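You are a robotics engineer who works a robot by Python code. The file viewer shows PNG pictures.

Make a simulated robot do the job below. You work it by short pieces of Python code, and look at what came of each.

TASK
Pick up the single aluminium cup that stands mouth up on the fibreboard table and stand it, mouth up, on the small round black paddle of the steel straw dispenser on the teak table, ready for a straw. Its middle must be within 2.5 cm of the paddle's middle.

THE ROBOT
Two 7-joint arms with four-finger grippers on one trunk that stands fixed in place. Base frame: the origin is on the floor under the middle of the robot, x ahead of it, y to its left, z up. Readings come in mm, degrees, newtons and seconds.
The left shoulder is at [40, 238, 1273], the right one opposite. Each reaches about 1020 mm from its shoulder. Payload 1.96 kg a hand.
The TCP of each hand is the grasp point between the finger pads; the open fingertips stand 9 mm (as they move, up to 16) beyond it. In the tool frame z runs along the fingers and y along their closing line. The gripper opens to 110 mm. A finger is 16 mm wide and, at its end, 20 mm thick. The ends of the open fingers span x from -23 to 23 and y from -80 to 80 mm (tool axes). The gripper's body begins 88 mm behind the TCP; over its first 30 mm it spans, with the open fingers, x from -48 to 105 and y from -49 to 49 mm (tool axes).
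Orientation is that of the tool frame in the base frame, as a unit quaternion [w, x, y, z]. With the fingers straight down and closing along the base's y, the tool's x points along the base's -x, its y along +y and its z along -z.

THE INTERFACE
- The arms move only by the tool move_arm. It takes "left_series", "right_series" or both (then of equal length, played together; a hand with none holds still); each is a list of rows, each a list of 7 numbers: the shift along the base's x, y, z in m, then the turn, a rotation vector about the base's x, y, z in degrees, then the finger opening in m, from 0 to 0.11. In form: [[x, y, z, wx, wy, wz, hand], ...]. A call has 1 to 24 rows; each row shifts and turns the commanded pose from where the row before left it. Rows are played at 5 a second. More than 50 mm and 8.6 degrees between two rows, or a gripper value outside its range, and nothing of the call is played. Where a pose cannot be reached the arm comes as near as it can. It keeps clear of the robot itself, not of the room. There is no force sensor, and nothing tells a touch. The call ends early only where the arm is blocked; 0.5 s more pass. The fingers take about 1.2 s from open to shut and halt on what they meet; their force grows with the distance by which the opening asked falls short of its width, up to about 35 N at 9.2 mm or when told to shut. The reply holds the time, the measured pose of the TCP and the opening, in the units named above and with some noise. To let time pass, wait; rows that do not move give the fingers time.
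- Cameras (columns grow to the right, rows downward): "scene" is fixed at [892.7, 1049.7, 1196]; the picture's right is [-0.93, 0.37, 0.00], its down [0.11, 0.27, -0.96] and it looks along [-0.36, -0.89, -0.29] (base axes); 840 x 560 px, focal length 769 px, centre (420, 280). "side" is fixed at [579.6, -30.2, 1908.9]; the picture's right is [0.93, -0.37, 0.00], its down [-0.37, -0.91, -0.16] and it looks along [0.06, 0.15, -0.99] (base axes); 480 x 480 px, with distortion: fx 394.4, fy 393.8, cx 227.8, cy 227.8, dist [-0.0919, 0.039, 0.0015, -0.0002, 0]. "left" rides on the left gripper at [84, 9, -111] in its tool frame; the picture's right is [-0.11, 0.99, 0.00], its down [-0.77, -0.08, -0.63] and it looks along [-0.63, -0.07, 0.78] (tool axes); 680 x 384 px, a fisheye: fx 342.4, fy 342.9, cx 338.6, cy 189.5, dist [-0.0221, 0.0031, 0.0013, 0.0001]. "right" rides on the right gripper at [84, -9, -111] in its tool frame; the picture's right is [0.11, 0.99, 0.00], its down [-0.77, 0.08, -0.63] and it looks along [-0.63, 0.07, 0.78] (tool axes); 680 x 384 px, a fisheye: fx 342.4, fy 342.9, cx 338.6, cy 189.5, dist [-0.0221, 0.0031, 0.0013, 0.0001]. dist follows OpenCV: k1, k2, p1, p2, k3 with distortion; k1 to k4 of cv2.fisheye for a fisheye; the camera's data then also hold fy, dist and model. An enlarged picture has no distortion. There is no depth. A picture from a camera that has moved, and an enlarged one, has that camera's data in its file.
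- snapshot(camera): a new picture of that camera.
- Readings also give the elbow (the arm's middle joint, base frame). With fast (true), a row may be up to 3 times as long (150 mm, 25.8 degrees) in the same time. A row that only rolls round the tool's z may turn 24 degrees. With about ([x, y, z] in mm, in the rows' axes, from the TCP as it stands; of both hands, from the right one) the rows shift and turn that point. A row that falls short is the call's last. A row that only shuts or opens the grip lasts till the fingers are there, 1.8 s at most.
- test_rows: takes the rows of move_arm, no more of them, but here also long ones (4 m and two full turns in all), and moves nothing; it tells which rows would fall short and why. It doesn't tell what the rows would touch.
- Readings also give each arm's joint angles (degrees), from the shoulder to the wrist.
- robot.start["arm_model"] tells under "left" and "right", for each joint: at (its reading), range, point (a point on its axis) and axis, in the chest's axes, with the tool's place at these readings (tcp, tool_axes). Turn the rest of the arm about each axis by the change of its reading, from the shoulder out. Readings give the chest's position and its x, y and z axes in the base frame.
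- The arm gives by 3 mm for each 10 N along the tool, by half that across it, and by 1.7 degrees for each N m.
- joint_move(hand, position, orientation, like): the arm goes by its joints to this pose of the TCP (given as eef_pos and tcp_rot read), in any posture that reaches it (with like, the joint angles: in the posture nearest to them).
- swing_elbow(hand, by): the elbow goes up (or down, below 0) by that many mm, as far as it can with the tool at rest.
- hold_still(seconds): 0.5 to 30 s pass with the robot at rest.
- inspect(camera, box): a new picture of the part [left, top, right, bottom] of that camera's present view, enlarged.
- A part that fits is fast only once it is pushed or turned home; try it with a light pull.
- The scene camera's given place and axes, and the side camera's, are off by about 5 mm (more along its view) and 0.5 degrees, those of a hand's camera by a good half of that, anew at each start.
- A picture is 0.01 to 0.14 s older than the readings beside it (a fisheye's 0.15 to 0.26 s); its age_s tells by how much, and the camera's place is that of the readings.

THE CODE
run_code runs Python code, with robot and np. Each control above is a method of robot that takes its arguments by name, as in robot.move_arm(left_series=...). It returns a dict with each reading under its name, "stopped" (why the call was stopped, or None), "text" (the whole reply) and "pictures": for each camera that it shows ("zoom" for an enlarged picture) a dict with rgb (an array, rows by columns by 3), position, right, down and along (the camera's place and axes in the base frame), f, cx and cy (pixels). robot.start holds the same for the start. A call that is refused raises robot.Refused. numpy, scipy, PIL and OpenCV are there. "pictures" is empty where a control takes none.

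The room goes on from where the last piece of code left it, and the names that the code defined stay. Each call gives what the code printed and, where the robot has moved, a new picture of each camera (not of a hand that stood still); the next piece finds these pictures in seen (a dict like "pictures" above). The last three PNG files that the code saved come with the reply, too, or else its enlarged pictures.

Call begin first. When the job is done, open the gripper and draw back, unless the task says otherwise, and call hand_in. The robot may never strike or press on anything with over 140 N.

Request:
begin()

```text
The code runs in /workdir/runs/start0.
time_s: 0.0
left_eef_pos: [470.7, 330.8, 1044.6]
left_tcp_rot: [-0.001, -0.103, 0.995, 0.0]
left_opening: 109.9
left_joint angles: [73.8, 60.9, -69.2, 123.2, 130.1, -123.9, 115.7]
left_elbow: [278.7, 608.8, 1217.2]
right_eef_pos: [600.8, -173.4, 1027.2]
right_tcp_rot: [0.001, -0.103, 0.995, 0.001]
right_opening: 109.9
right_joint angles: [84.1, 35.1, -84.0, 99.3, 123.4, -114.3, 89.7]
right_elbow: [421.8, -463.5, 1237.8]
chest position: [0.0, 0.6, 1273.2]
chest axes: [[1.0, 0.0, 0.0], [0.0, 1.0, 0.0], [0.0, 0.0, 1.0]]
at 0 s; pictures: scene, right, left, side
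```

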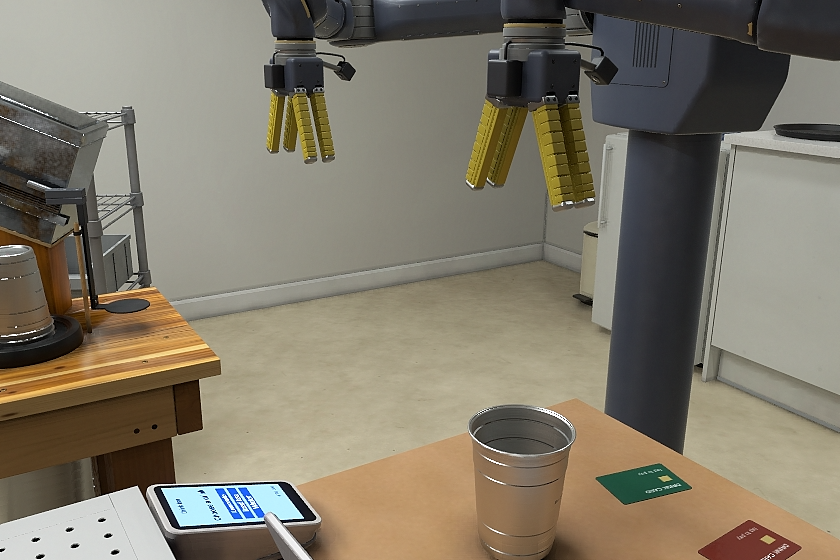

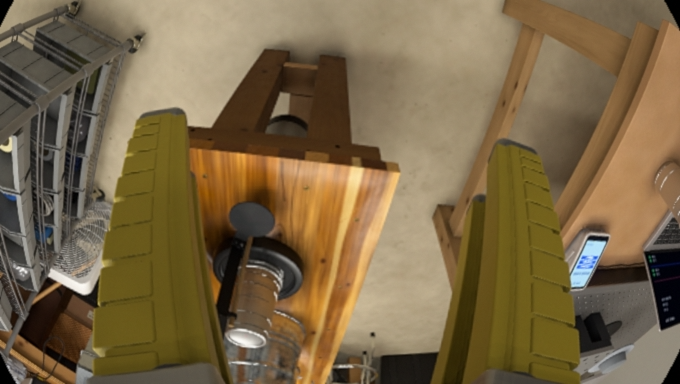

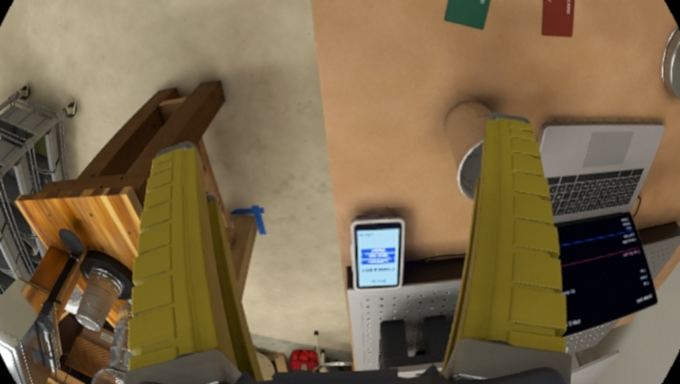

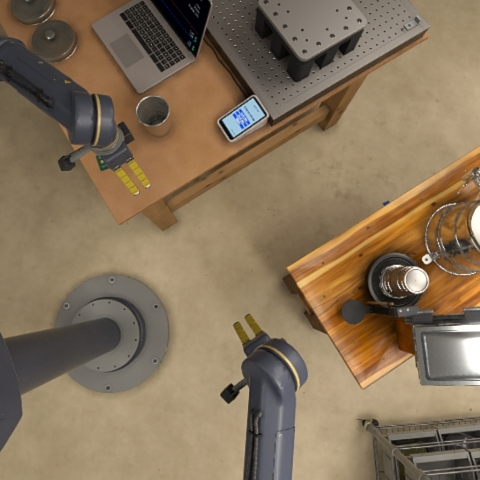

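```python
print(robot.start.keys())
for k,v in robot.start['pictures'].items():
    print(k,{a:b for a,b in v.items() if a!='rgb'})
print(robot.start['arm_model'])
from PIL import Image
r=robot.inspect(camera='scene',box=[0,60,240,380]); Image.fromarray(r['pictures']['zoom']['rgb']).save('a.png'); print({a:b for a,b in r['pictures']['zoom'].items() if a!='rgb'}, r['pictures']['zoom']['rgb'].shape)
r=robot.inspect(camera='side',box=[320,220,480,400]); Image.fromarray(r['pictures']['zoom']['rgb']).save('b.png')
r=robot.inspect(camera='scene',box=[420,380,640,560]); Image.fromarray(r['pictures']['zoom']['rgb']).save('c.png')
```

```text
dict_keys(['stopped', 'text', 'time_s', 'left_eef_pos', 'left_tcp_rot', 'left_opening', 'left_joint angles', 'left_elbow', 'right_eef_pos', 'right_tcp_rot', 'right_opening', 'right_joint angles', 'right_elbow', 'chest position', 'chest axes', 'pictures', 'arm_model'])
scene {'position': array([ 892.7, 1049.7, 1196. ]), 'right': array([-0.9282,  0.372 ,  0.    ]), 'down': array([ 0.1083,  0.2703, -0.9567]), 'along': array([-0.3558, -0.888 , -0.2912]), 'f': 769.3, 'cx': 420.0, 'cy': 280.0, 'age_s': 0.066}
right {'position': array([ 520.3, -198.2, 1137.9]), 'right': array([-3.061e-01,  9.519e-01, -4.000e-04]), 'down': array([0.739 , 0.238 , 0.6303]), 'along': array([ 0.6001,  0.1927, -0.7763]), 'f': 342.4, 'cx': 338.6, 'cy': 189.5, 'fy': 342.9, 'dist': array([-0.0221,  0.0031,  0.0013,  0.0001]), 'model': 'fisheye', 'age_s': 0.189}
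left {'position': array([ 387.6,  323.5, 1156. ]), 'right': array([-0.1001,  0.995 , -0.0015]), 'down': array([0.7729, 0.0787, 0.6296]), 'along': array([ 0.6266,  0.0619, -0.7768]), 'f': 342.4, 'cx': 338.6, 'cy': 189.5, 'fy': 342.9, 'dist': array([-0.0221,  0.0031,  0.0013,  0.0001]), 'model': 'fisheye', 'age_s': 0.192}
side {'position': array([ 579.6,  -30.2, 1908.9]), 'right': array([ 0.9271, -0.3748,  0.    ]), 'down': array([-0.3699, -0.9149, -0.1615]), 'along': array([ 0.0605,  0.1497, -0.9869]), 'f': 394.4, 'cx': 227.8, 'cy': 227.8, 'fy': 393.8, 'dist': array([-0.0919,  0.039 ,  0.0015, -0.0002,  0.    ]), 'model': 'radial', 'age_s': 0.081}
{'left': {'at': [73.76, 60.87, -69.19, 123.2, 130.14, -123.91, 115.67], 'range': [[-66.0, 170.0], [-23.0, 147.0], [-147.0, 147.0], [2.0, 144.0], [-164.0, 164.0], [-164.0, 164.0], [-172.0, 172.0]], 'point': [[40.0, 161.1, 0.0], [40.0, 238.3, 0.0], [102.0, 354.3, -18.1], [276.0, 609.8, -56.5], [358.1, 531.3, -39.7], [471.0, 330.7, -0.2], [471.0, 330.7, -55.2]], 'axis': [[0.0, -1.0, 0.0], [0.2796, 0.0, 0.9601], [-0.4673, -0.8735, 0.1361], [0.0366, -0.173, -0.9842], [-0.4833, 0.859, -0.1689], [-0.8412, 0.2072, 0.4994], [-0.0007, 0.0005, 1.0]], 'slides': [False, False, False, False, False, False, False], 'tcp': [471.1, 330.6, -228.1], 'tool_axes': [[-0.9787, -0.2053, -0.0006], [-0.2053, 0.9787, -0.0007], [0.0007, -0.0005, -1.0]]}, 'right': {'at': [84.09, 35.15, -83.96, 99.27, 123.4, -114.29, 89.74], 'range': [[-66.0, 170.0], [-23.0, 147.0], [-147.0, 147.0], [2.0, 144.0], [-164.0, 164.0], [-164.0, 164.0], [-172.0, 172.0]], 'point': [[40.0, -161.1, 0.0], [40.0, -238.3, 0.0], [148.0, -314.7, -11.2], [419.1, -466.2, -35.7], [497.3, -382.2, -31.8], [600.5, -173.1, -18.0], [600.5, -173.1, -73.0]], 'axis': [[0.0, -1.0, 0.0], [-0.1029, 0.0,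 -0.9947], [0.8133, -0.5757, -0.0841], [0.0421, -0.086, 0.9954], [0.4417, 0.8952, 0.0587], [0.8488, 0.1727, -0.4998], [0.0004, 0.0002, -1.0]], 'slides': [False, False, False, False, False, False, False], 'tcp': [600.6, -173.1, -245.9], 'tool_axes': [[-0.979, -0.2038, -0.0005], [-0.2038, 0.979, 0.0001], [0.0004, 0.0002, -1.0]]}}
{'position': array([ 892.7, 1049.7, 1196. ]), 'right': array([-0.9282,  0.372 ,  0.    ]), 'down': array([ 0.1083,  0.2703, -0.9567]), 'along': array([-0.3558, -0.888 , -0.2912]), 'f': 1346.3, 'cx': 735.0, 'cy': 385.0, 'age_s': 0.066} (560, 840, 3)
at 0 s; pictures: a.png, b.png, c.png
```

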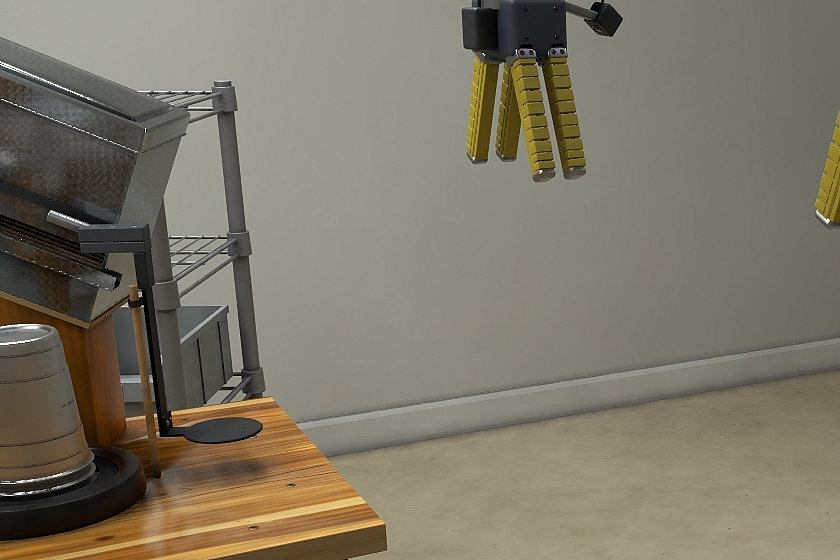

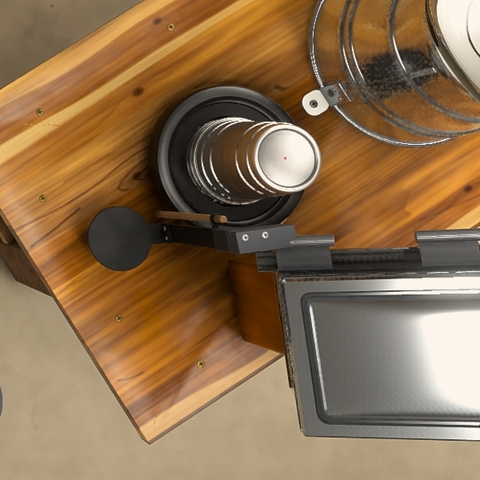

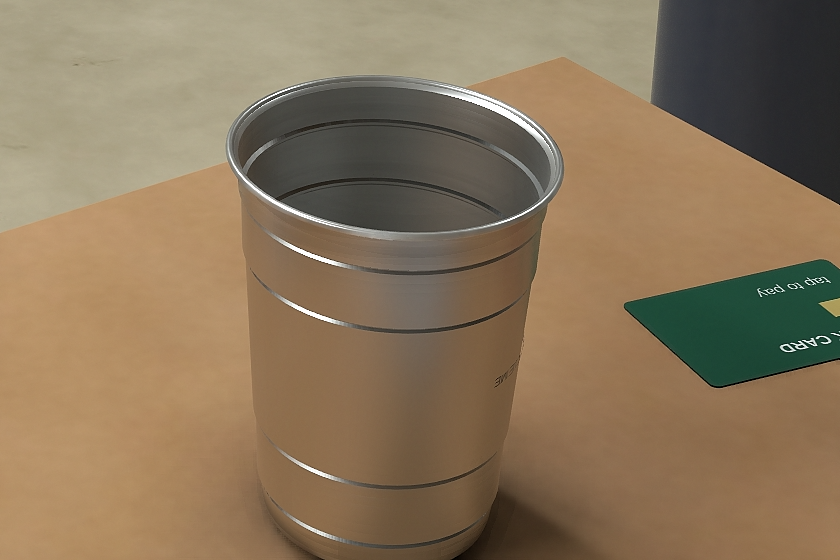

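```python
import cv2
from scipy.spatial.transform import Rotation as Rot
def ray(c,u,v):
    fy=c.get('fy',c['f'])
    K=np.array([[c['f'],0,c['cx']],[0,fy,c['cy']],[0,0,1.]])
    p=np.array([[[u,v]]],float)
    m=c.get('model')
    if m=='fisheye': x,y=cv2.fisheye.undistortPoints(p,K,np.array(c['dist'],float))[0,0]
    elif m=='radial': x,y=cv2.undistortPoints(p,K,np.array(c['dist'],float))[0,0]
    else: x,y=(u-c['cx'])/c['f'],(v-c['cy'])/fy
    d=c['right']*x+c['down']*y+c['along']
    return np.array(c['position'],float),d/np.linalg.norm(d)
def proj(c,P):
    P=np.atleast_2d(P).astype(float)-c['position']
    Q=np.stack([P@c['right'],P@c['down'],P@c['along']],1)
    fy=c.get('fy',c['f'])
    K=np.array([[c['f'],0,c['cx']],[0,fy,c['cy']],[0,0,1.]])
    m=c.get('model')
    if m=='fisheye': return cv2.fisheye.projectPoints(Q[None],np.zeros(3),np.zeros(3),K,np.array(c['dist'],float))[0][0]
    D=np.array(c['dist'],float) if m=='radial' else np.zeros(5)
    return cv2.projectPoints(Q,np.zeros(3),np.zeros(3),K,D)[0][:,0]
def tri(rs):
    A=np.zeros((3,3));b=np.zeros(3)
    for o,d in rs:
        M=np.eye(3)-np.outer(d,d);A+=M;b+=M@o
    P=np.linalg.solve(A,b)
    return P.round(1),[round(float(np.linalg.norm(np.cross(P-o,d))),1) for o,d in rs]
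def onz(r,z):
    o,d=r;return (o+d*(z-o[2])/d[2]).round(1)
S=robot.start['pictures']
print('paddle',tri([ray(S['scene'],127.5,305.5),ray(S['side'],353,311),ray(S['right'],252,219),ray(S['left'],71,242)]))
print('cup top',tri([ray(S['scene'],522,430),ray(S['side'],152.5,111)]))
print('teak corner',tri([ray(S['scene'],220,359),ray(S['side'],287,268),ray(S['right'],399,172)]))
print('teak corner2',tri([ray(S['scene'],155,287),ray(S['side'],362,388)]))
print('fibre corner',tri([ray(S['scene'],576,399),ray(S['side'],119,223)]))
zs={}
r=robot.inspect(camera='side',box=[115,75,195,155]); zs['sc']=r['pictures']['zoom']; Image.fromarray(r['pictures']['zoom']['rgb']).save('a.png')
r=robot.inspect(camera='right',box=[170,180,340,384]);zs['rp']=r['pictures']['zoom']; Image.fromarray(r['pictures']['zoom']['rgb']).save('b.png')
r=robot.inspect(camera='scene',box=[20,160,200,350]);zs['sp']=r['pictures']['zoom']; Image.fromarray(r['pictures']['zoom']['rgb']).save('c.png')
```

```text
paddle (array([ 888.6, -213.4,  789.2]), [8.4, 2.6, 5.6, 3.2])
cup top (array([576.1, 516.4, 871.7]), [5.3, 5.3])
teak corner (array([768.7, -31.3, 752.3]), [7.9, 2.2, 5.7])
teak corner2 (array([ 836.1, -425.7,  757.9]), [5.8, 5.8])
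fibre corner (array([358.9, 277.6, 756.3]), [4.9, 4.9])
at 0 s; pictures: a.png, b.png, c.png
```

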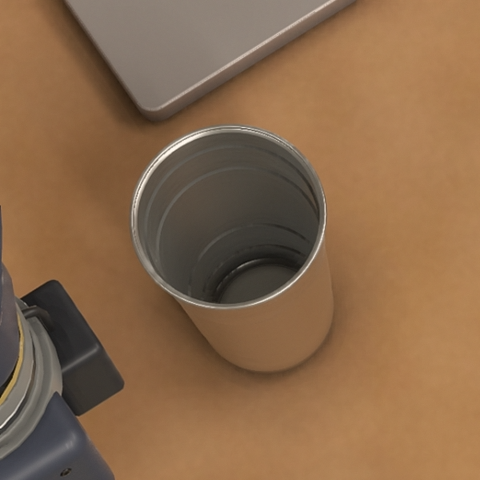

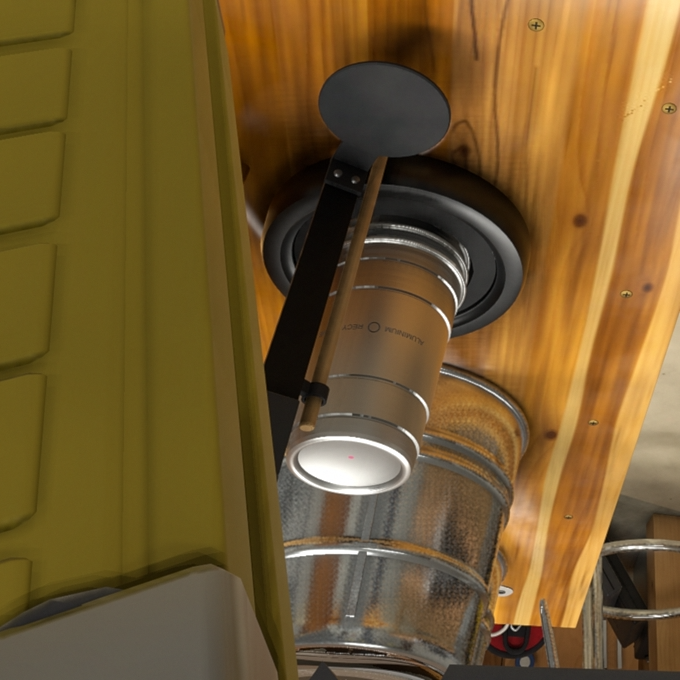

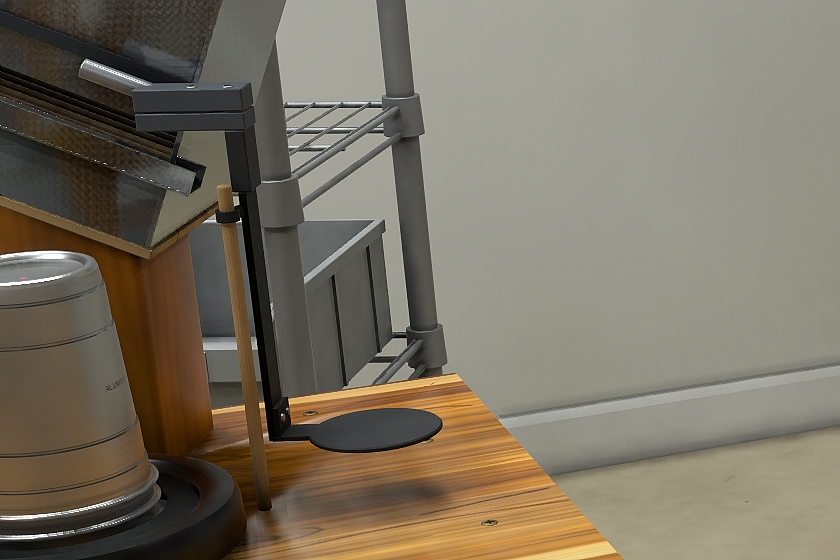

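```python
r=robot.inspect(camera='scene',box=[440,20,640,220]); Image.fromarray(r['pictures']['zoom']['rgb']).save('a.png')
r=robot.move_arm(left_series=[[0,0,0,0,0,0,0.075]],right_series=[[0,0,0,0,0,0,0.075]])
print(r['text'])
r=robot.inspect(camera='scene',box=[440,20,640,220]); Image.fromarray(r['pictures']['zoom']['rgb']).save('b.png')
for n,(u,v) in dict(green=(644,484),red=(750,545),term1=(320,520),term2=(290,482),edge=(300,486)).items(): print(n,onz(ray(S['scene'],u,v),752))
for n,(u,v) in dict(lap=(140,94),term=(232,141),term2=(218,122),edge=(230,157),corner=(119,223)).items(): print(n,onz(ray(S['side'],u,v),752))
```

```text
time_s: 0.8
left_eef_pos: [470.7, 330.8, 1044.6]
left_tcp_rot: [-0.001, -0.103, 0.995, 0.0]
left_opening: 75.6
left_joint angles: [73.8, 60.9, -69.2, 123.2, 130.1, -123.9, 115.7]
left_elbow: [278.7, 608.8, 1217.2]
right_eef_pos: [600.7, -173.3, 1027.1]
right_tcp_rot: [0.001, -0.103, 0.995, 0.001]
right_opening: 75.6
right_joint angles: [84.1, 35.1, -84.0, 99.3, 123.4, -114.3, 89.7]
right_elbow: [421.8, -463.5, 1237.8]
left joints allow a turn about the tool's z of: [310.0, -60.0]
right joints allow a turn about the tool's z of: [120.0, -290.0]
chest position: [0.0, 0.6, 1273.2]
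chest axes: [[1.0, 0.0, 0.0], [0.0, 1.0, 0.0], [0.0, 0.0, 1.0]]
green [406.  472.8 752. ]
red [380.1 595.3 752. ]
term1 [741.1 408.1 752. ]
term2 [753.1 329.4 752. ]
edge [745.1 341.1 752. ]
lap [553.1 653.7 752. ]
term [765.  393.6 752. ]
term2 [748.2 468.8 752. ]
edge [739.6 347.5 752. ]
corner [353.6 281.2 752. ]
at 1 s; pictures: scene, right, left, side, a.png, b.png
```

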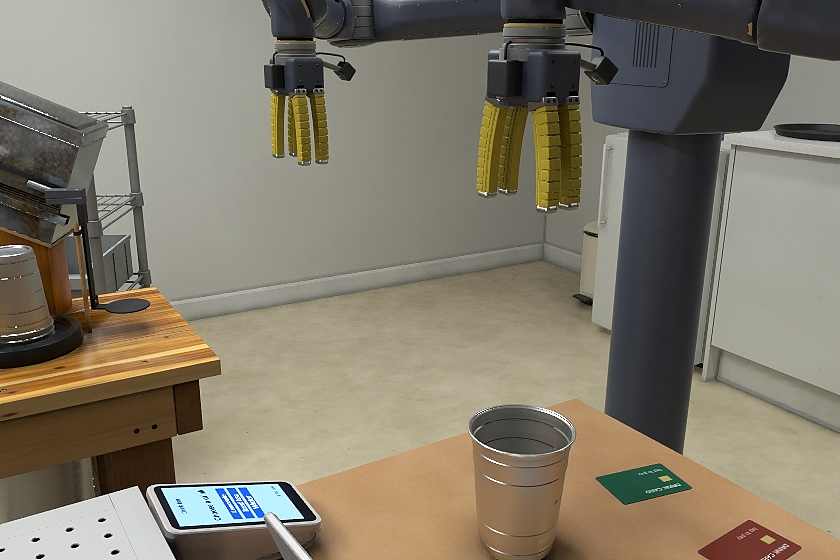

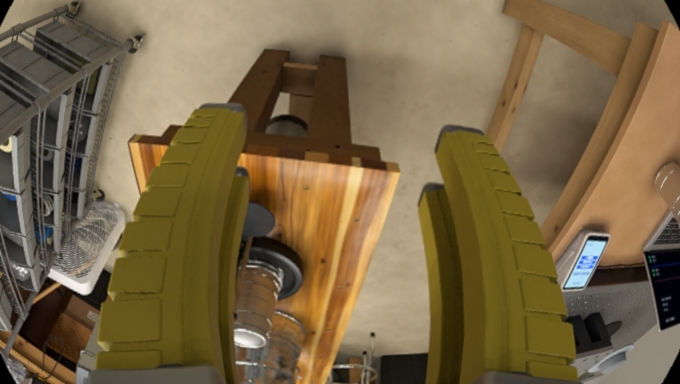

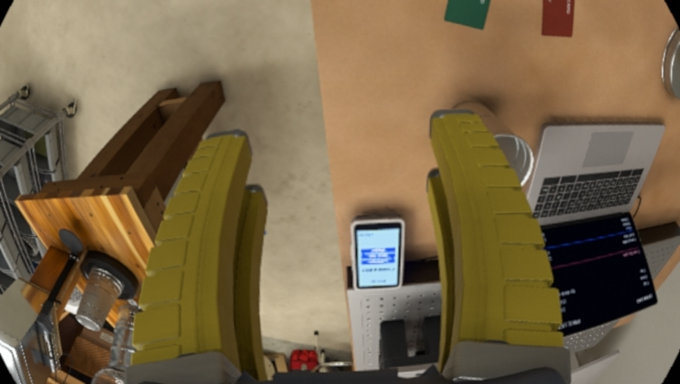

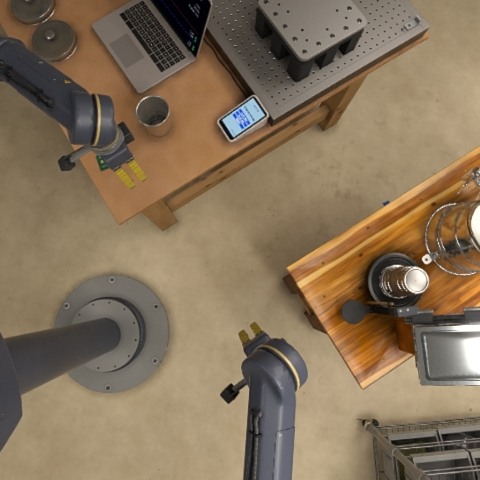

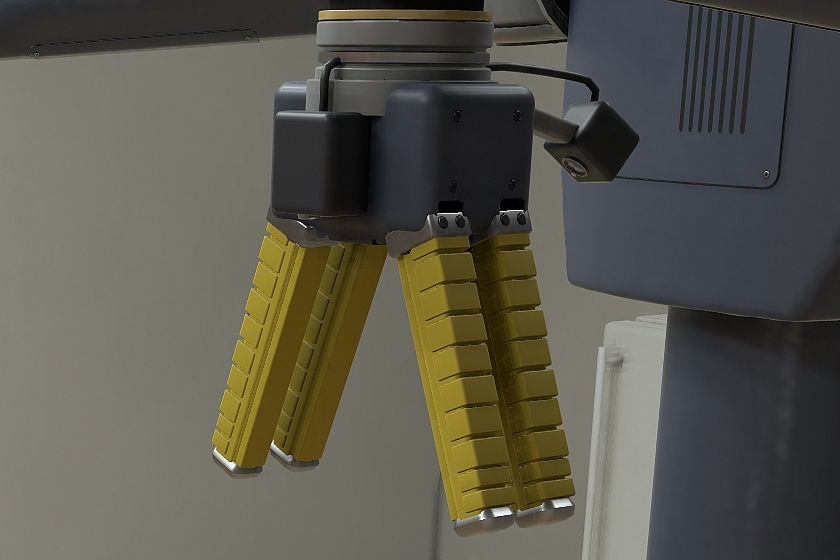

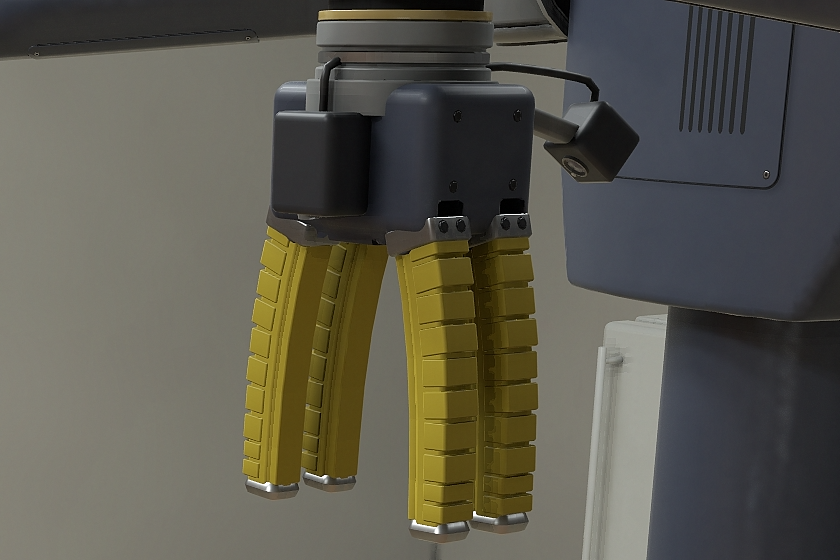

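```python
last=r if 'left_eef_pos' in r else None
def state():
    return robot.hold_still(seconds=0.5)
last=state()
def pose(h,s=None):
    s=s or last
    q=s[h+'_tcp_rot']
    return np.array(s[h+'_eef_pos'],float),Rot.from_quat([q[1],q[2],q[3],q[0]])
def Rg(az,p):
    a,p=np.radians([az,p])
    z=np.array([np.cos(a)*np.cos(p),np.sin(a)*np.cos(p),-np.sin(p)])
    x=np.array([np.cos(a)*np.sin(p),np.sin(a)*np.sin(p),np.cos(p)])
    return Rot.from_matrix(np.stack([x,np.cross(z,x),z],1))
def seg(P0,R0,P1,R1,op,step=30,astep=7,n=None):
    d=(np.array(P1,float)-P0);w=np.degrees((R1*R0.inv()).as_rotvec())
    n=n or max(1,int(np.ceil(max(np.linalg.norm(d)/step,np.linalg.norm(w)/astep))))
    return [list(map(float,list(d/n/1000)+list(w/n)+[op]))]*n
def brief(s,h):
    print(h,'t',s['time_s'],'stopped',s['stopped'],s[h+'_eef_pos'],s[h+'_tcp_rot'],'open',s[h+'_opening'],'q',s[h+'_joint angles'],'elbow',s[h+'_elbow'])
def play(h,rows):
    global last
    for i in range(0,len(rows),24):
        last=robot.move_arm(**{h+'_series':rows[i:i+24]})
        if last['stopped']: 
            print(last['text']);raise RuntimeError('stopped')
    brief(last,h);return last
def go(h,P,R,op,**k):
    P0,R0=pose(h)
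    return play(h,seg(P0,R0,P,R or R0,op,**k))
P0,R0=pose('left')
R1=Rot.from_rotvec([0,0,-np.radians(168)])*R0
print(R1.as_matrix().round(2), Rg(25,90).as_matrix().round(2))
rows=[[0,0,0,0,0,-168,0.11]]+seg(P0,R1,[470,466,960],Rg(25,20),0.11,n=1)+seg(np.array([470,466,960.]),Rg(25,20),[470,466,870],Rg(25,20),0.11,n=1)+seg(np.array([470,466,870.]),Rg(25,20),[580,518,830],Rg(25,20),0.11,n=1)+[[0,0,.04,0,0,0,.11],[-.06,-.13,0,0,0,0,.11],[0,0,-.04,0,0,0,.11]]
print(robot.test_rows(left_series=rows)['text'])
```

```text
[[ 0.91  0.4   0.  ]
 [ 0.4  -0.91  0.  ]
 [ 0.    0.   -1.  ]] [[ 0.91  0.42  0.  ]
 [ 0.42 -0.91  0.  ]
 [ 0.    0.   -1.  ]]
every row is in reach
at 1 s; pictures: scene, side
```

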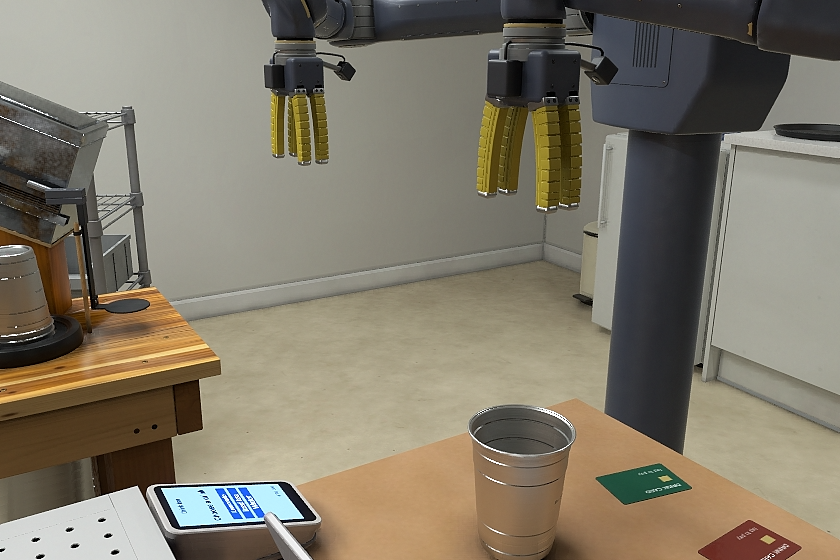

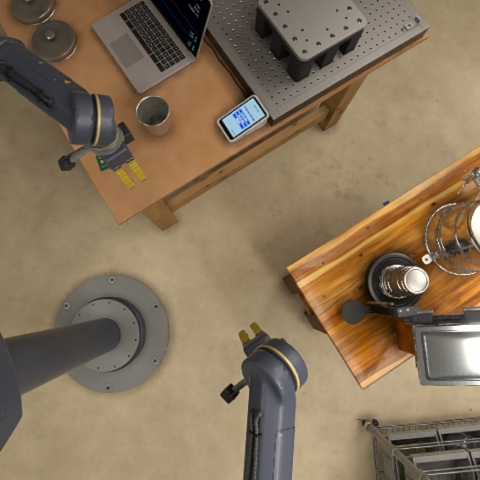

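```python
play('left',[[0,0,0,0,0,-14,0.11]]*12)
go('left',[480,470,960],Rg(25,20),0.11)
```

```text
left t 4.1 stopped None [471.9, 330.5, 1045.3] [-0.002, 0.978, 0.206, -0.001] open 109.6 q [63.0, 57.8, -54.6, 123.1, 136.9, -137.8, -43.8] elbow [277.1, 600.0, 1172.2]
left t 6.8 stopped None [477.5, 471.3, 959.3] [-0.12, 0.801, 0.176, 0.559] open 109.6 q [4.1, 70.6, -40.1, 135.9, 8.2, -94.5, -56.4] elbow [75.2, 649.3, 1109.4]
at 7 s; pictures: scene, left, side
```

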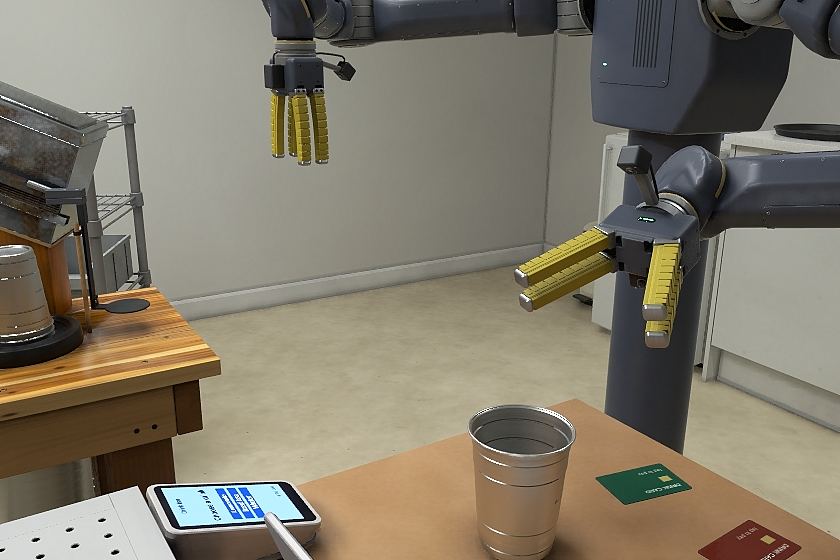

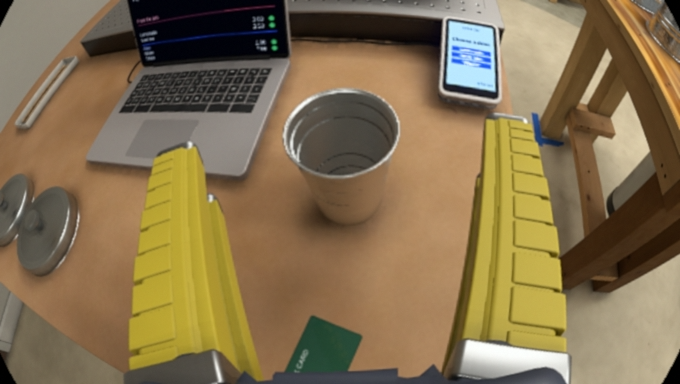

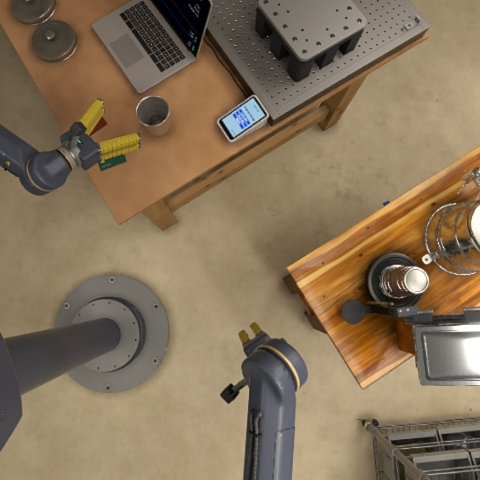

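```python
def zoom(cam,box,name=None):
    z=robot.inspect(camera=cam,box=box)['pictures']['zoom']
    if name: Image.fromarray(z['rgb']).save(name)
    return z
zs['l1']=zoom('left',[262,75,422,235],'a.png'); L1=seen['left']
go('left',[470,467,860],Rg(25,20),0.11)
state()
zs['l2']=zoom('left',[222,0,462,240],'b.png')
```

```text
left t 8.0 stopped None [471.2, 465.3, 858.9] [-0.128, 0.797, 0.179, 0.562] open 109.8 q [0.5, 62.8, -45.5, 124.4, -6.7, -88.6, -53.4] elbow [62.8, 622.3, 1050.2]
at 8 s; pictures: scene, left, side, a.png, b.png
```

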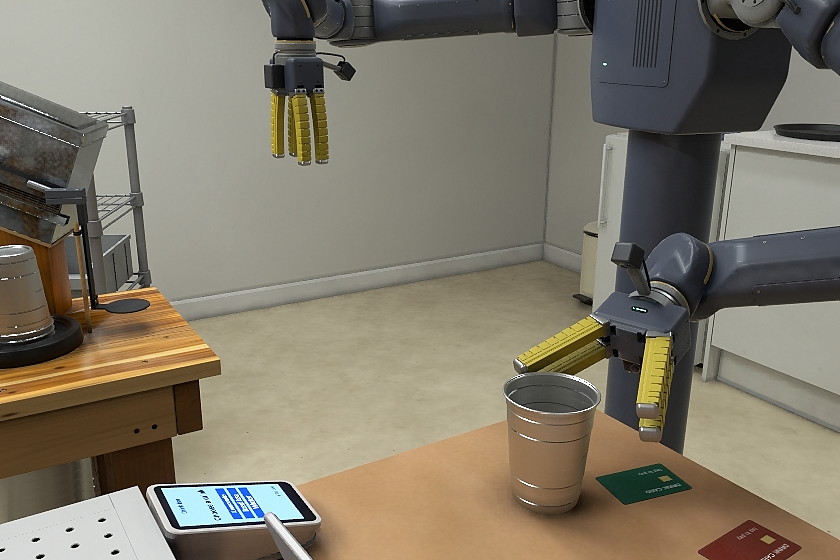

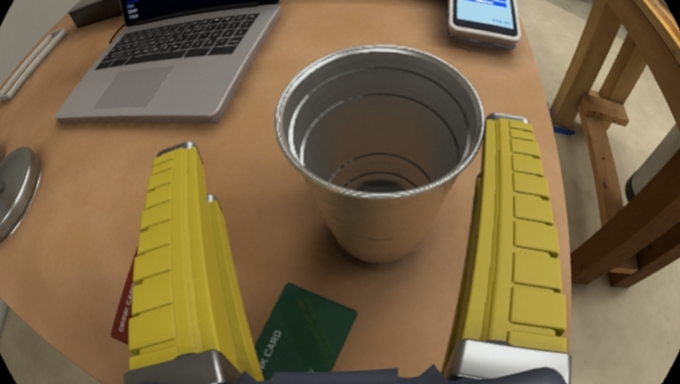

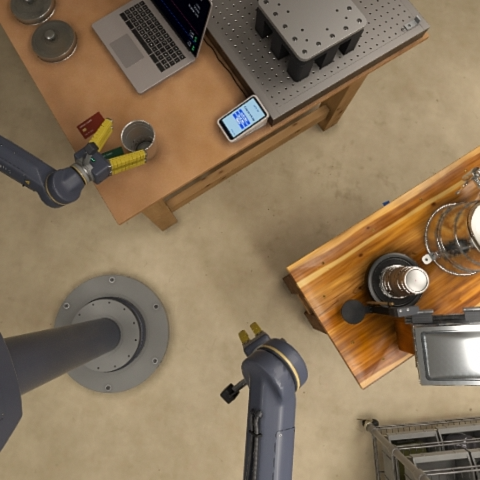

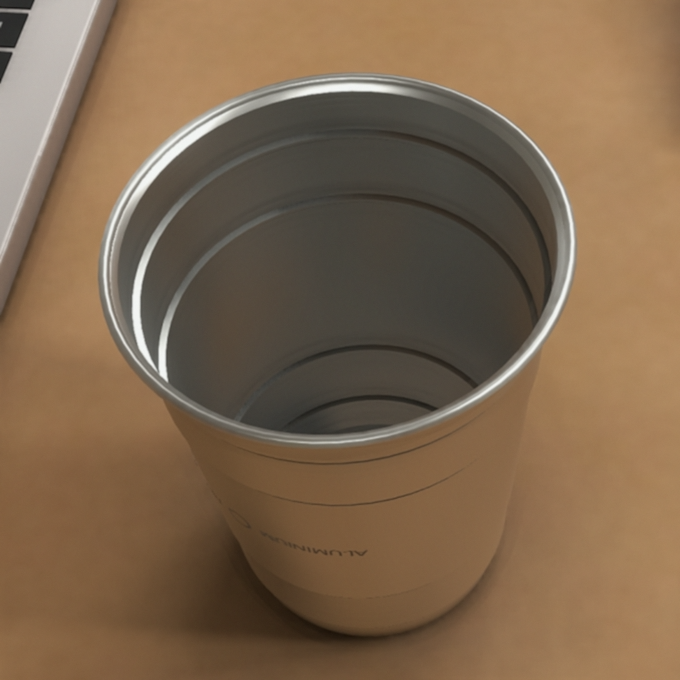

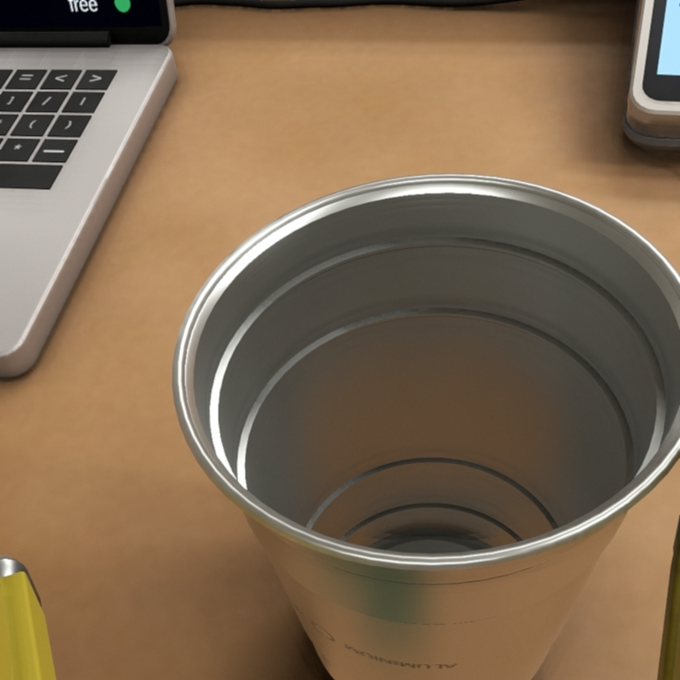

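```python
A=seen
print('cup top now',tri([ray(A['scene'],552,393),ray(A['side'],138,135)]))
last=robot.hold_still(seconds=3)
B={c:robot.snapshot(camera=c)['pictures'][c] for c in ['scene','side','left']}
for c in B:
    d=np.abs(cv2.GaussianBlur(A[c]['rgb'].astype(float),(0,0),1.5)-cv2.GaussianBlur(B[c]['rgb'].astype(float),(0,0),1.5)).max(2)
    print(c,d.max(),(d>20).sum())
zs['l3']=zoom('left',[260,35,500,275],'a.png')
zs['s3']=zoom('scene',[440,360,680,520],'b.png')
zs['d3']=zoom('side',[100,100,180,180],'c.png')
brief(last,'left')
```

```text
cup top now (array([513.5, 462.8, 873.1]), [5.0, 5.0])
scene 14.549091904960662 0
side 8.414650921179835 0
left 40.86724666030372 215
left t 11.5 stopped None [471.7, 465.9, 859.6] [-0.127, 0.798, 0.178, 0.561] open 109.8 q [0.6, 62.8, -45.6, 124.4, -6.6, -88.5, -53.5] elbow [62.8, 622.3, 1050.2]
at 11 s; pictures: scene, side, a.png, b.png, c.png
```

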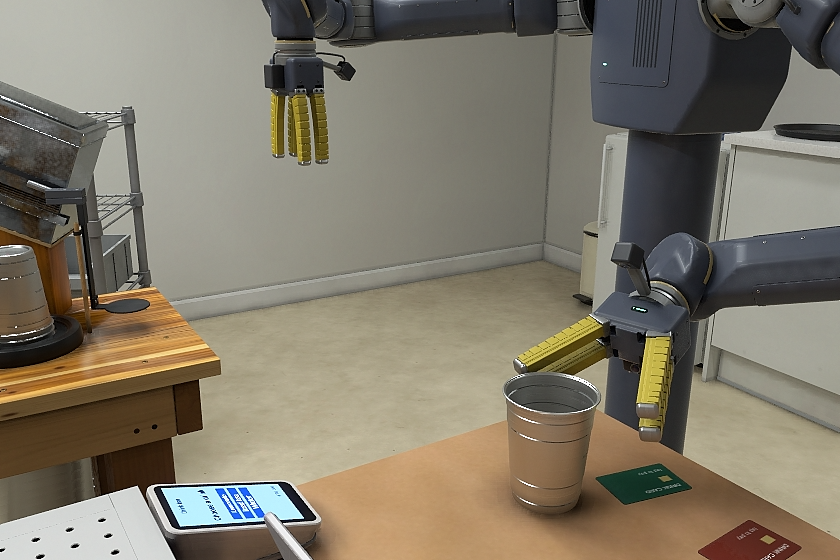

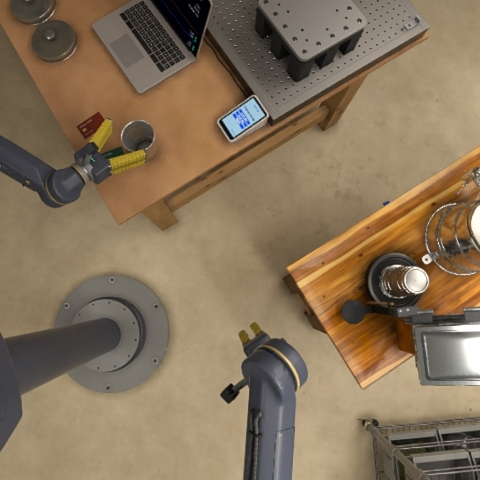

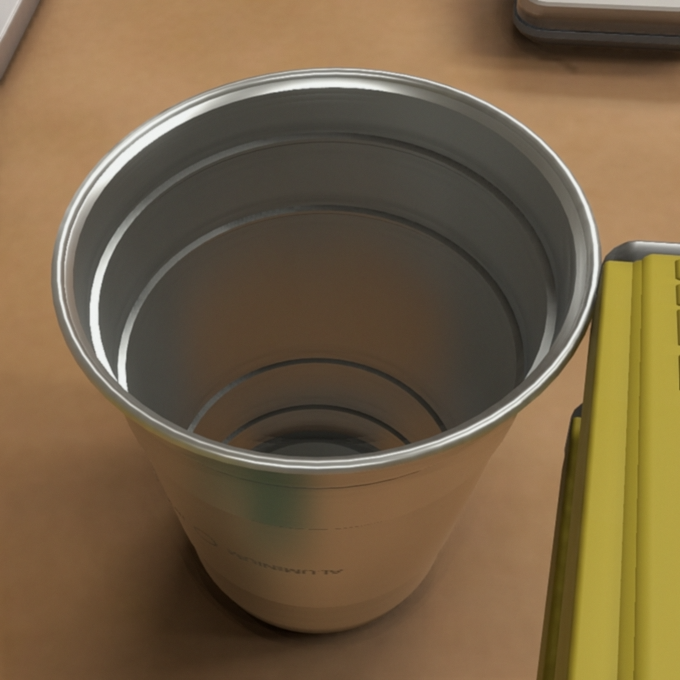

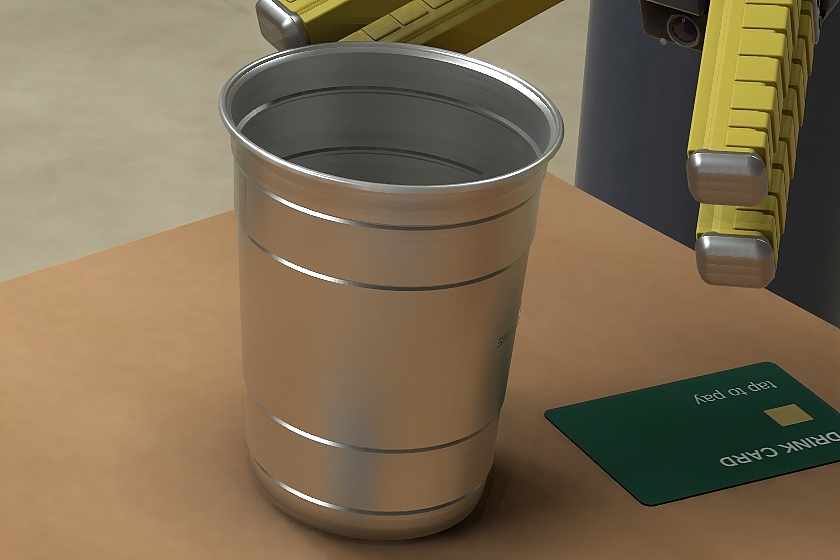

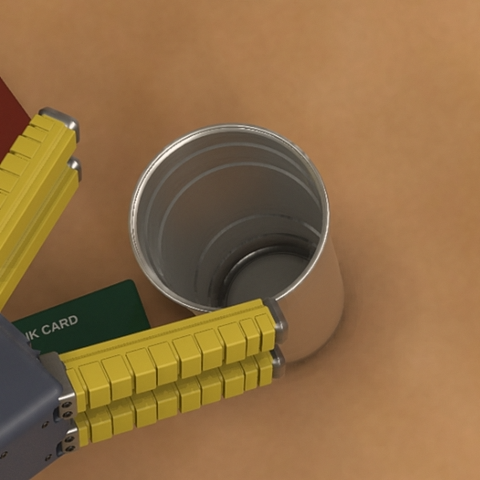

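```python
from scipy.optimize import least_squares
def fitcirc(obs,x0,fix={}):
    def full(x):
        x=np.array(x)
        for k,v in fix.items(): x[k]=v
        return x
    def res(x):
        x=full(x);o=[]
        for c,pts in obs:
            for u,v in pts:
                oo,d=ray(c,u,v);P=oo+d*(x[2]-oo[2])/d[2]
                o.append(np.hypot(*(P[:2]-x[:2]))-x[3])
        return np.array(o)
    s=least_squares(res,x0)
    return full(s.x).round(1),res(s.x).round(1)
def overlay(c,circs,name,pts=()):
    im=c['rgb'].copy()
    t=np.linspace(0,2*np.pi,90)
    for x,y,z,r_ in circs:
        for u,v in proj(c,np.stack([x+r_*np.cos(t),y+r_*np.sin(t),z+0*t],1)):
            cv2.circle(im,(int(round(u)),int(round(v))),1,(255,0,0),-1)
    for P in pts:
        u,v=proj(c,P)[0];cv2.drawMarker(im,(int(round(u)),int(round(v))),(0,255,0),cv2.MARKER_CROSS,12,1)
    Image.fromarray(im).save(name)
pl=[(52,280),(330,69),(602,270),(330,474),(124,412),(523,410)]
ps=[(219,105),(375,43),(565,125),(420,196)]
pd=[(130,218),(230,124),(329,215),(175,301)]
print(fitcirc([(zs['l3'],pl),(zs['s3'],ps),(zs['d3'],pd)],[513,463,873,43]))
for z in (868,872,876):
    print(z,fitcirc([(zs['l3'],pl)],[513,463,z,43],{2:z})[0],fitcirc([(zs['s3'],ps)],[513,463,z,43],{2:z})[0],fitcirc([(zs['d3'],pd)],[513,463,z,43],{2:z})[0])
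# table height from the green card's corners, seen in three left views
print(tri([ray(S['left'],484,29),ray(L1,362,336),ray(B['left'],357,312)]))
print(tri([ray(S['left'],444,20),ray(L1,311,316),ray(B['left'],288,283)]))
print(tri([ray(S['left'],484,29),ray(L1,311,316),ray(B['left'],288,283)]))
print(tri([ray(S['left'],444,20),ray(L1,362,336),ray(B['left'],357,312)]))
P0,R0=pose('right')
R1=Rot.from_rotvec([0,0,np.radians(190)])*R0
a=np.radians(56);u=np.array([np.cos(a),np.sin(a),0]);C=np.array([513,463,830.])
way=[([620,100,1000],Rg(40,25)),(C-130*u+[0,0,110],Rg(56,20)),(C-130*u+[0,0,20],Rg(56,20)),(C+5*u,Rg(56,20)),(C+5*u+[0,0,120],Rg(56,20)),([700,150,950],Rg(30,20)),([780,-200,950],Rg(0,20)),([893,-213,900],Rg(0,20)),([893,-213,865],Rg(0,20))]
rows=[[0,0,0,0,0,190,0.11]];Pp,Rp=P0,R1
for P,R in way:
    rows+=seg(Pp,Rp,P,R,0.11,n=1);Pp,Rp=np.array(P,float),R
print(robot.test_rows(right_series=rows)['text'])
```

```text
(array([509.2, 460. , 869.4,  48.2]), array([ 1. , -5. , -3.5,  1.3,  1.9, -0.7,  7.2,  3.3, -7.5,  0.4,  3. ,
        3.8, -3.7, -1.5]))
868 [506.8 461.6 868.   46.9] [513.5 453.1 868.   49.1] [507.2 465.5 868.   47.8]
872 [503.1 460.2 872.   45.2] [518.1 460.3 872.   48.5] [507.5 463.6 872.   47.6]
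876 [499.3 458.9 876.   43.4] [522.8 467.6 876.   47.9] [507.8 461.7 876.   47.4]
(array([423.3, 440.1, 897.2]), [1.8, 6.6, 7.1])
(array([457. , 524.4, 631.3]), [29.6, 9.7, 21.0])
(array([440.4, 502.4, 762.3]), [1.4, 0.7, 2.1])
(array([441. , 452.6, 756.5]), [1.4, 0.4, 1.8])
right hand would fall short: row 5, 6 (row 5: the arm would meet the robot's body; short by 45.0 mm and 0.0 degrees; another posture of the arm reaches the last pose)
at 11 s; pictures: scene, side
```

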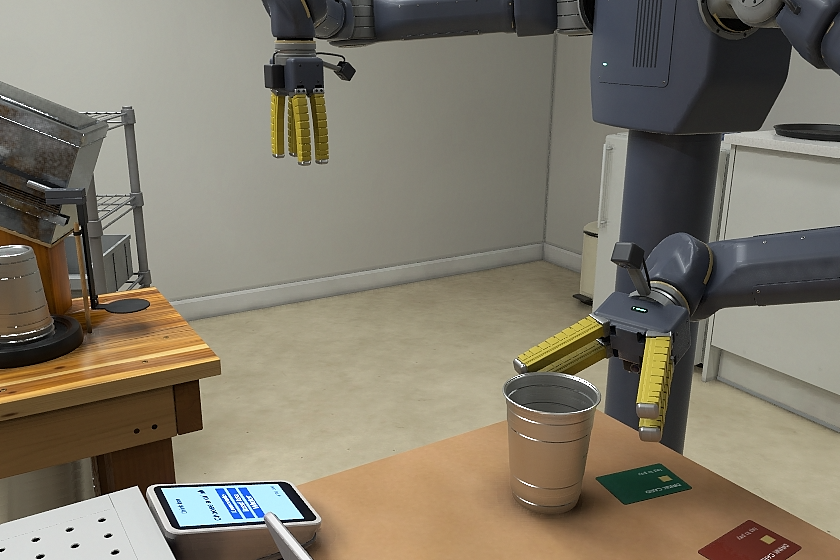

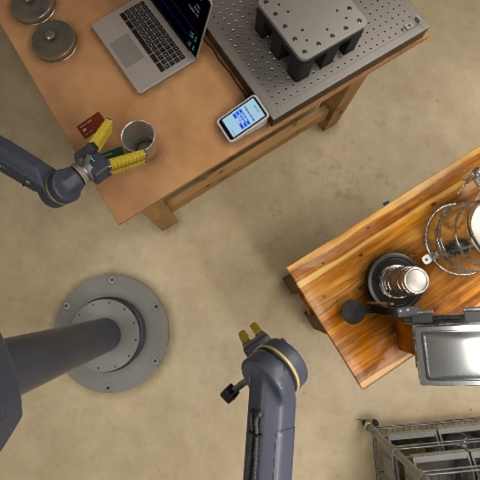

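```python
Pl,Rl=pose('left')
f=np.array([np.cos(np.radians(25)),np.sin(np.radians(25)),0]);rt=np.array([f[1],-f[0],0])
P1=Pl-12*f+6*rt;P2=Pl-50*f+10*rt+[0,0,10];P3=P2+[0,0,110];P4=np.array([430,620,1100.])
rl=seg(Pl,Rl,P1,Rl,0.11,n=3)+seg(P1,Rl,P2,Rl,0.11,n=3)+seg(P2,Rl,P3,Rl,0.11)+seg(P3,Rl,P4,Rg(35,25),0.11)
t=robot.test_rows(left_series=rl)['text'];print(t)
if 'every row' in t:
    play('left',rl)
    print(robot.test_rows(right_series=rows)['text'])
```

```text
left hand would fall short: row 10, 11 (row 10: joint 4 at its end (1 is at the shoulder); short by 14.0 mm and 0.0 degrees; another posture of the arm reaches the last pose)
at 11 s; pictures: scene, side
```

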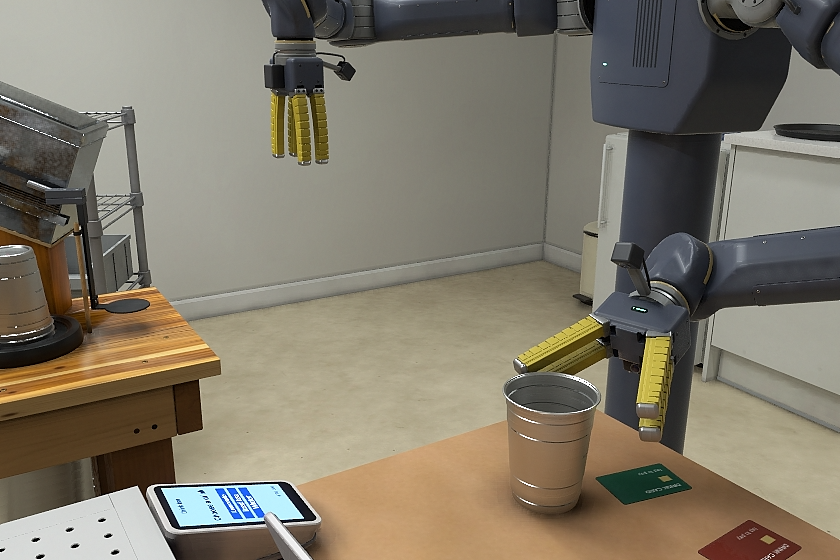

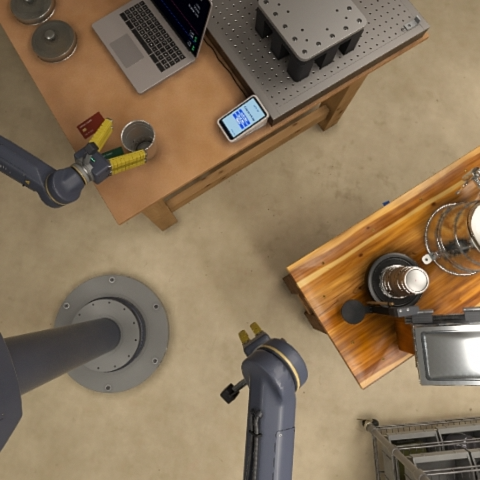

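```python
P1=Pl-12*f+6*rt;P2=Pl-42*f+10*rt+[0,0,10];P3=P2+[0,0,80];P4=np.array([470,640,1090.])
rl=seg(Pl,Rl,P1,Rl,0.11,n=3)+seg(P1,Rl,P2,Rl,0.11,n=3)+seg(P2,Rl,P3,Rg(25,32),0.11)+seg(P3,Rg(25,32),P4,Rg(25,45),0.11)
t=robot.test_rows(left_series=rl)['text'];print(t)
if 'every row' in t:
    play('left',rl)
    print(robot.test_rows(right_series=rows)['text'])
```

```text
every row is in reach
left t 15.5 stopped None [470.3, 641.4, 1091.8] [-0.08, 0.902, 0.201, 0.373] open 109.8 q [3.1, 117.5, -33.4, 123.3, 46.3, -39.4, -74.0] elbow [54.5, 639.5, 1462.7]
right hand would fall short: row 5, 6 (row 5: the arm would meet the robot's body; short by 45.0 mm and 0.0 degrees; another posture of the arm reaches the last pose)
at 15 s; pictures: scene, left, side
```

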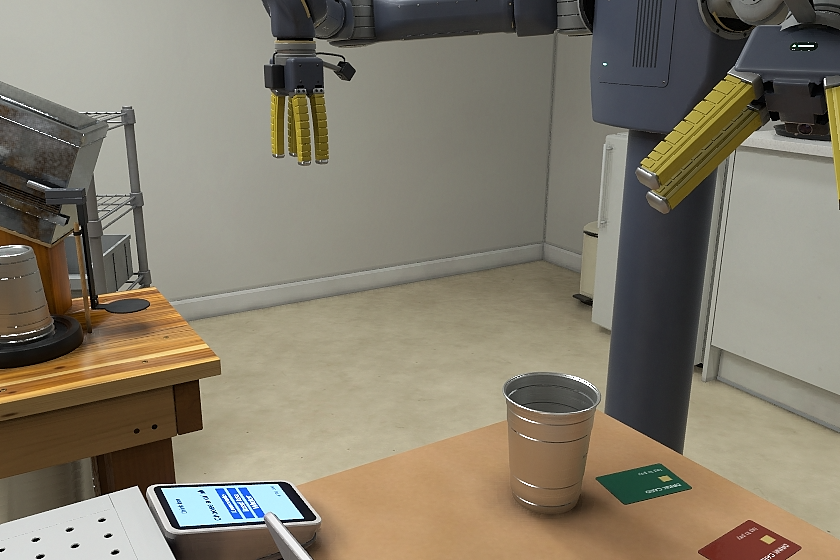

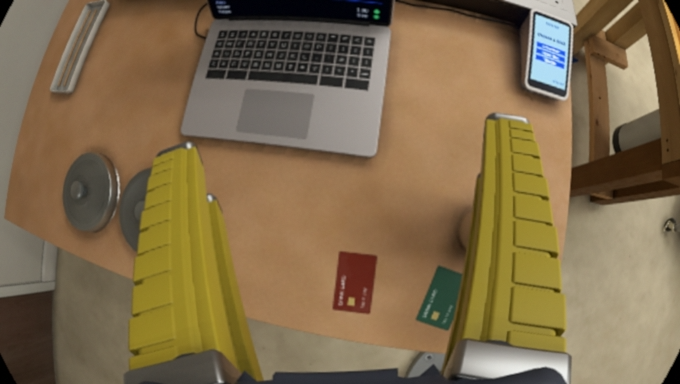

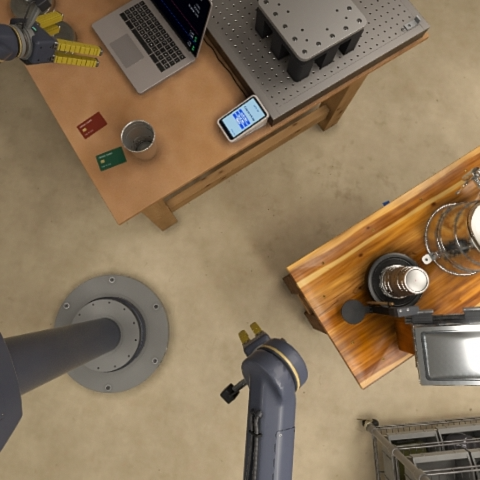

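```python
C=np.array([507.5,462,828.])
def chain(P0,R0,way,op):
    rows=[];Pp,Rp=np.array(P0,float),R0
    for P,R in way:
        rows+=seg(Pp,Rp,P,R,op,n=1);Pp,Rp=np.array(P,float),R
    return rows
for az in (60,68,76,84):
  for p in (12,20,30):
    a=np.radians(az);u=np.array([np.cos(a),np.sin(a),0])
    way=[([620,100,1000],Rg(40,25)),(C-110*u+[0,0,80],Rg(az,p)),(C-110*u+[0,0,10],Rg(az,p)),(C+3*u,Rg(az,p)),(C+3*u+[0,0,60],Rg(az,p))]
    rows=[[0,0,0,0,0,190,0.11]]+chain(P0,R1,way,0.11)
    print(az,p,robot.test_rows(right_series=rows)['text'])
```

```text
60 12 right hand would fall short: row 5, 6 (row 5: the arm would meet the robot's body; short by 48.0 mm and 0.0 degrees; another posture of the arm reaches the last pose)
60 20 right hand would fall short: row 5, 6 (row 5: the arm would meet the robot's body; short by 29.0 mm and 0.0 degrees; another posture of the arm reaches the last pose)
60 30 right hand would fall short: row 5, 6 (row 5: the arm would meet the robot's body; short by 29.0 mm and 0.0 degrees; another posture of the arm reaches the last pose)
68 12 right hand would fall short: row 5 (row 5: the arm would meet the robot's body; short by 39.0 mm and 0.0 degrees; another posture of the arm reaches the last pose)
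68 20 right hand would fall short: row 5 (row 5: the arm would meet the robot's body; short by 20.0 mm and 0.0 degrees; another posture of the arm reaches the last pose)
68 30 right hand would fall short: row 5 (row 5: the arm would meet the robot's body; short by 10.0 mm and 0.0 degrees; another posture of the arm reaches the last pose)
76 12 right hand would fall short: row 5, 6 (row 5: the arm would meet the robot's body; short by 20.0 mm and 0.0 degrees; another posture of the arm reaches the last pose)
76 20 right hand would fall short: row 5 (row 5: the arm would meet the robot's body; short by 8.0 mm and 0.0 degrees; another posture of the arm reaches the last pose)
76 30 right hand would fall short: row 5 (row 5: the arm would meet the robot's body; short by 6.0 mm and 0.0 degrees; another posture of the arm reaches the last pose)
84 12 right hand would fall short: row 5, 6 (row 5: the arm would meet the robot's body; short by 16.0 mm and 0.0 degrees; another posture of the arm reaches the last pose)
84 20 right hand would fall short: row 5 (row 5: the arm would meet the robot's body; short by 9.0 mm and 0.0 degrees; another posture of the arm reaches the last pose)
84 30 right hand would fall short: row 5 (row 5: joint 2 at its end (1 is at the shoulder); short by 25.0 mm and 0.0 degrees; another posture of the arm reaches the last pose)
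at 15 s; pictures: scene, side
```

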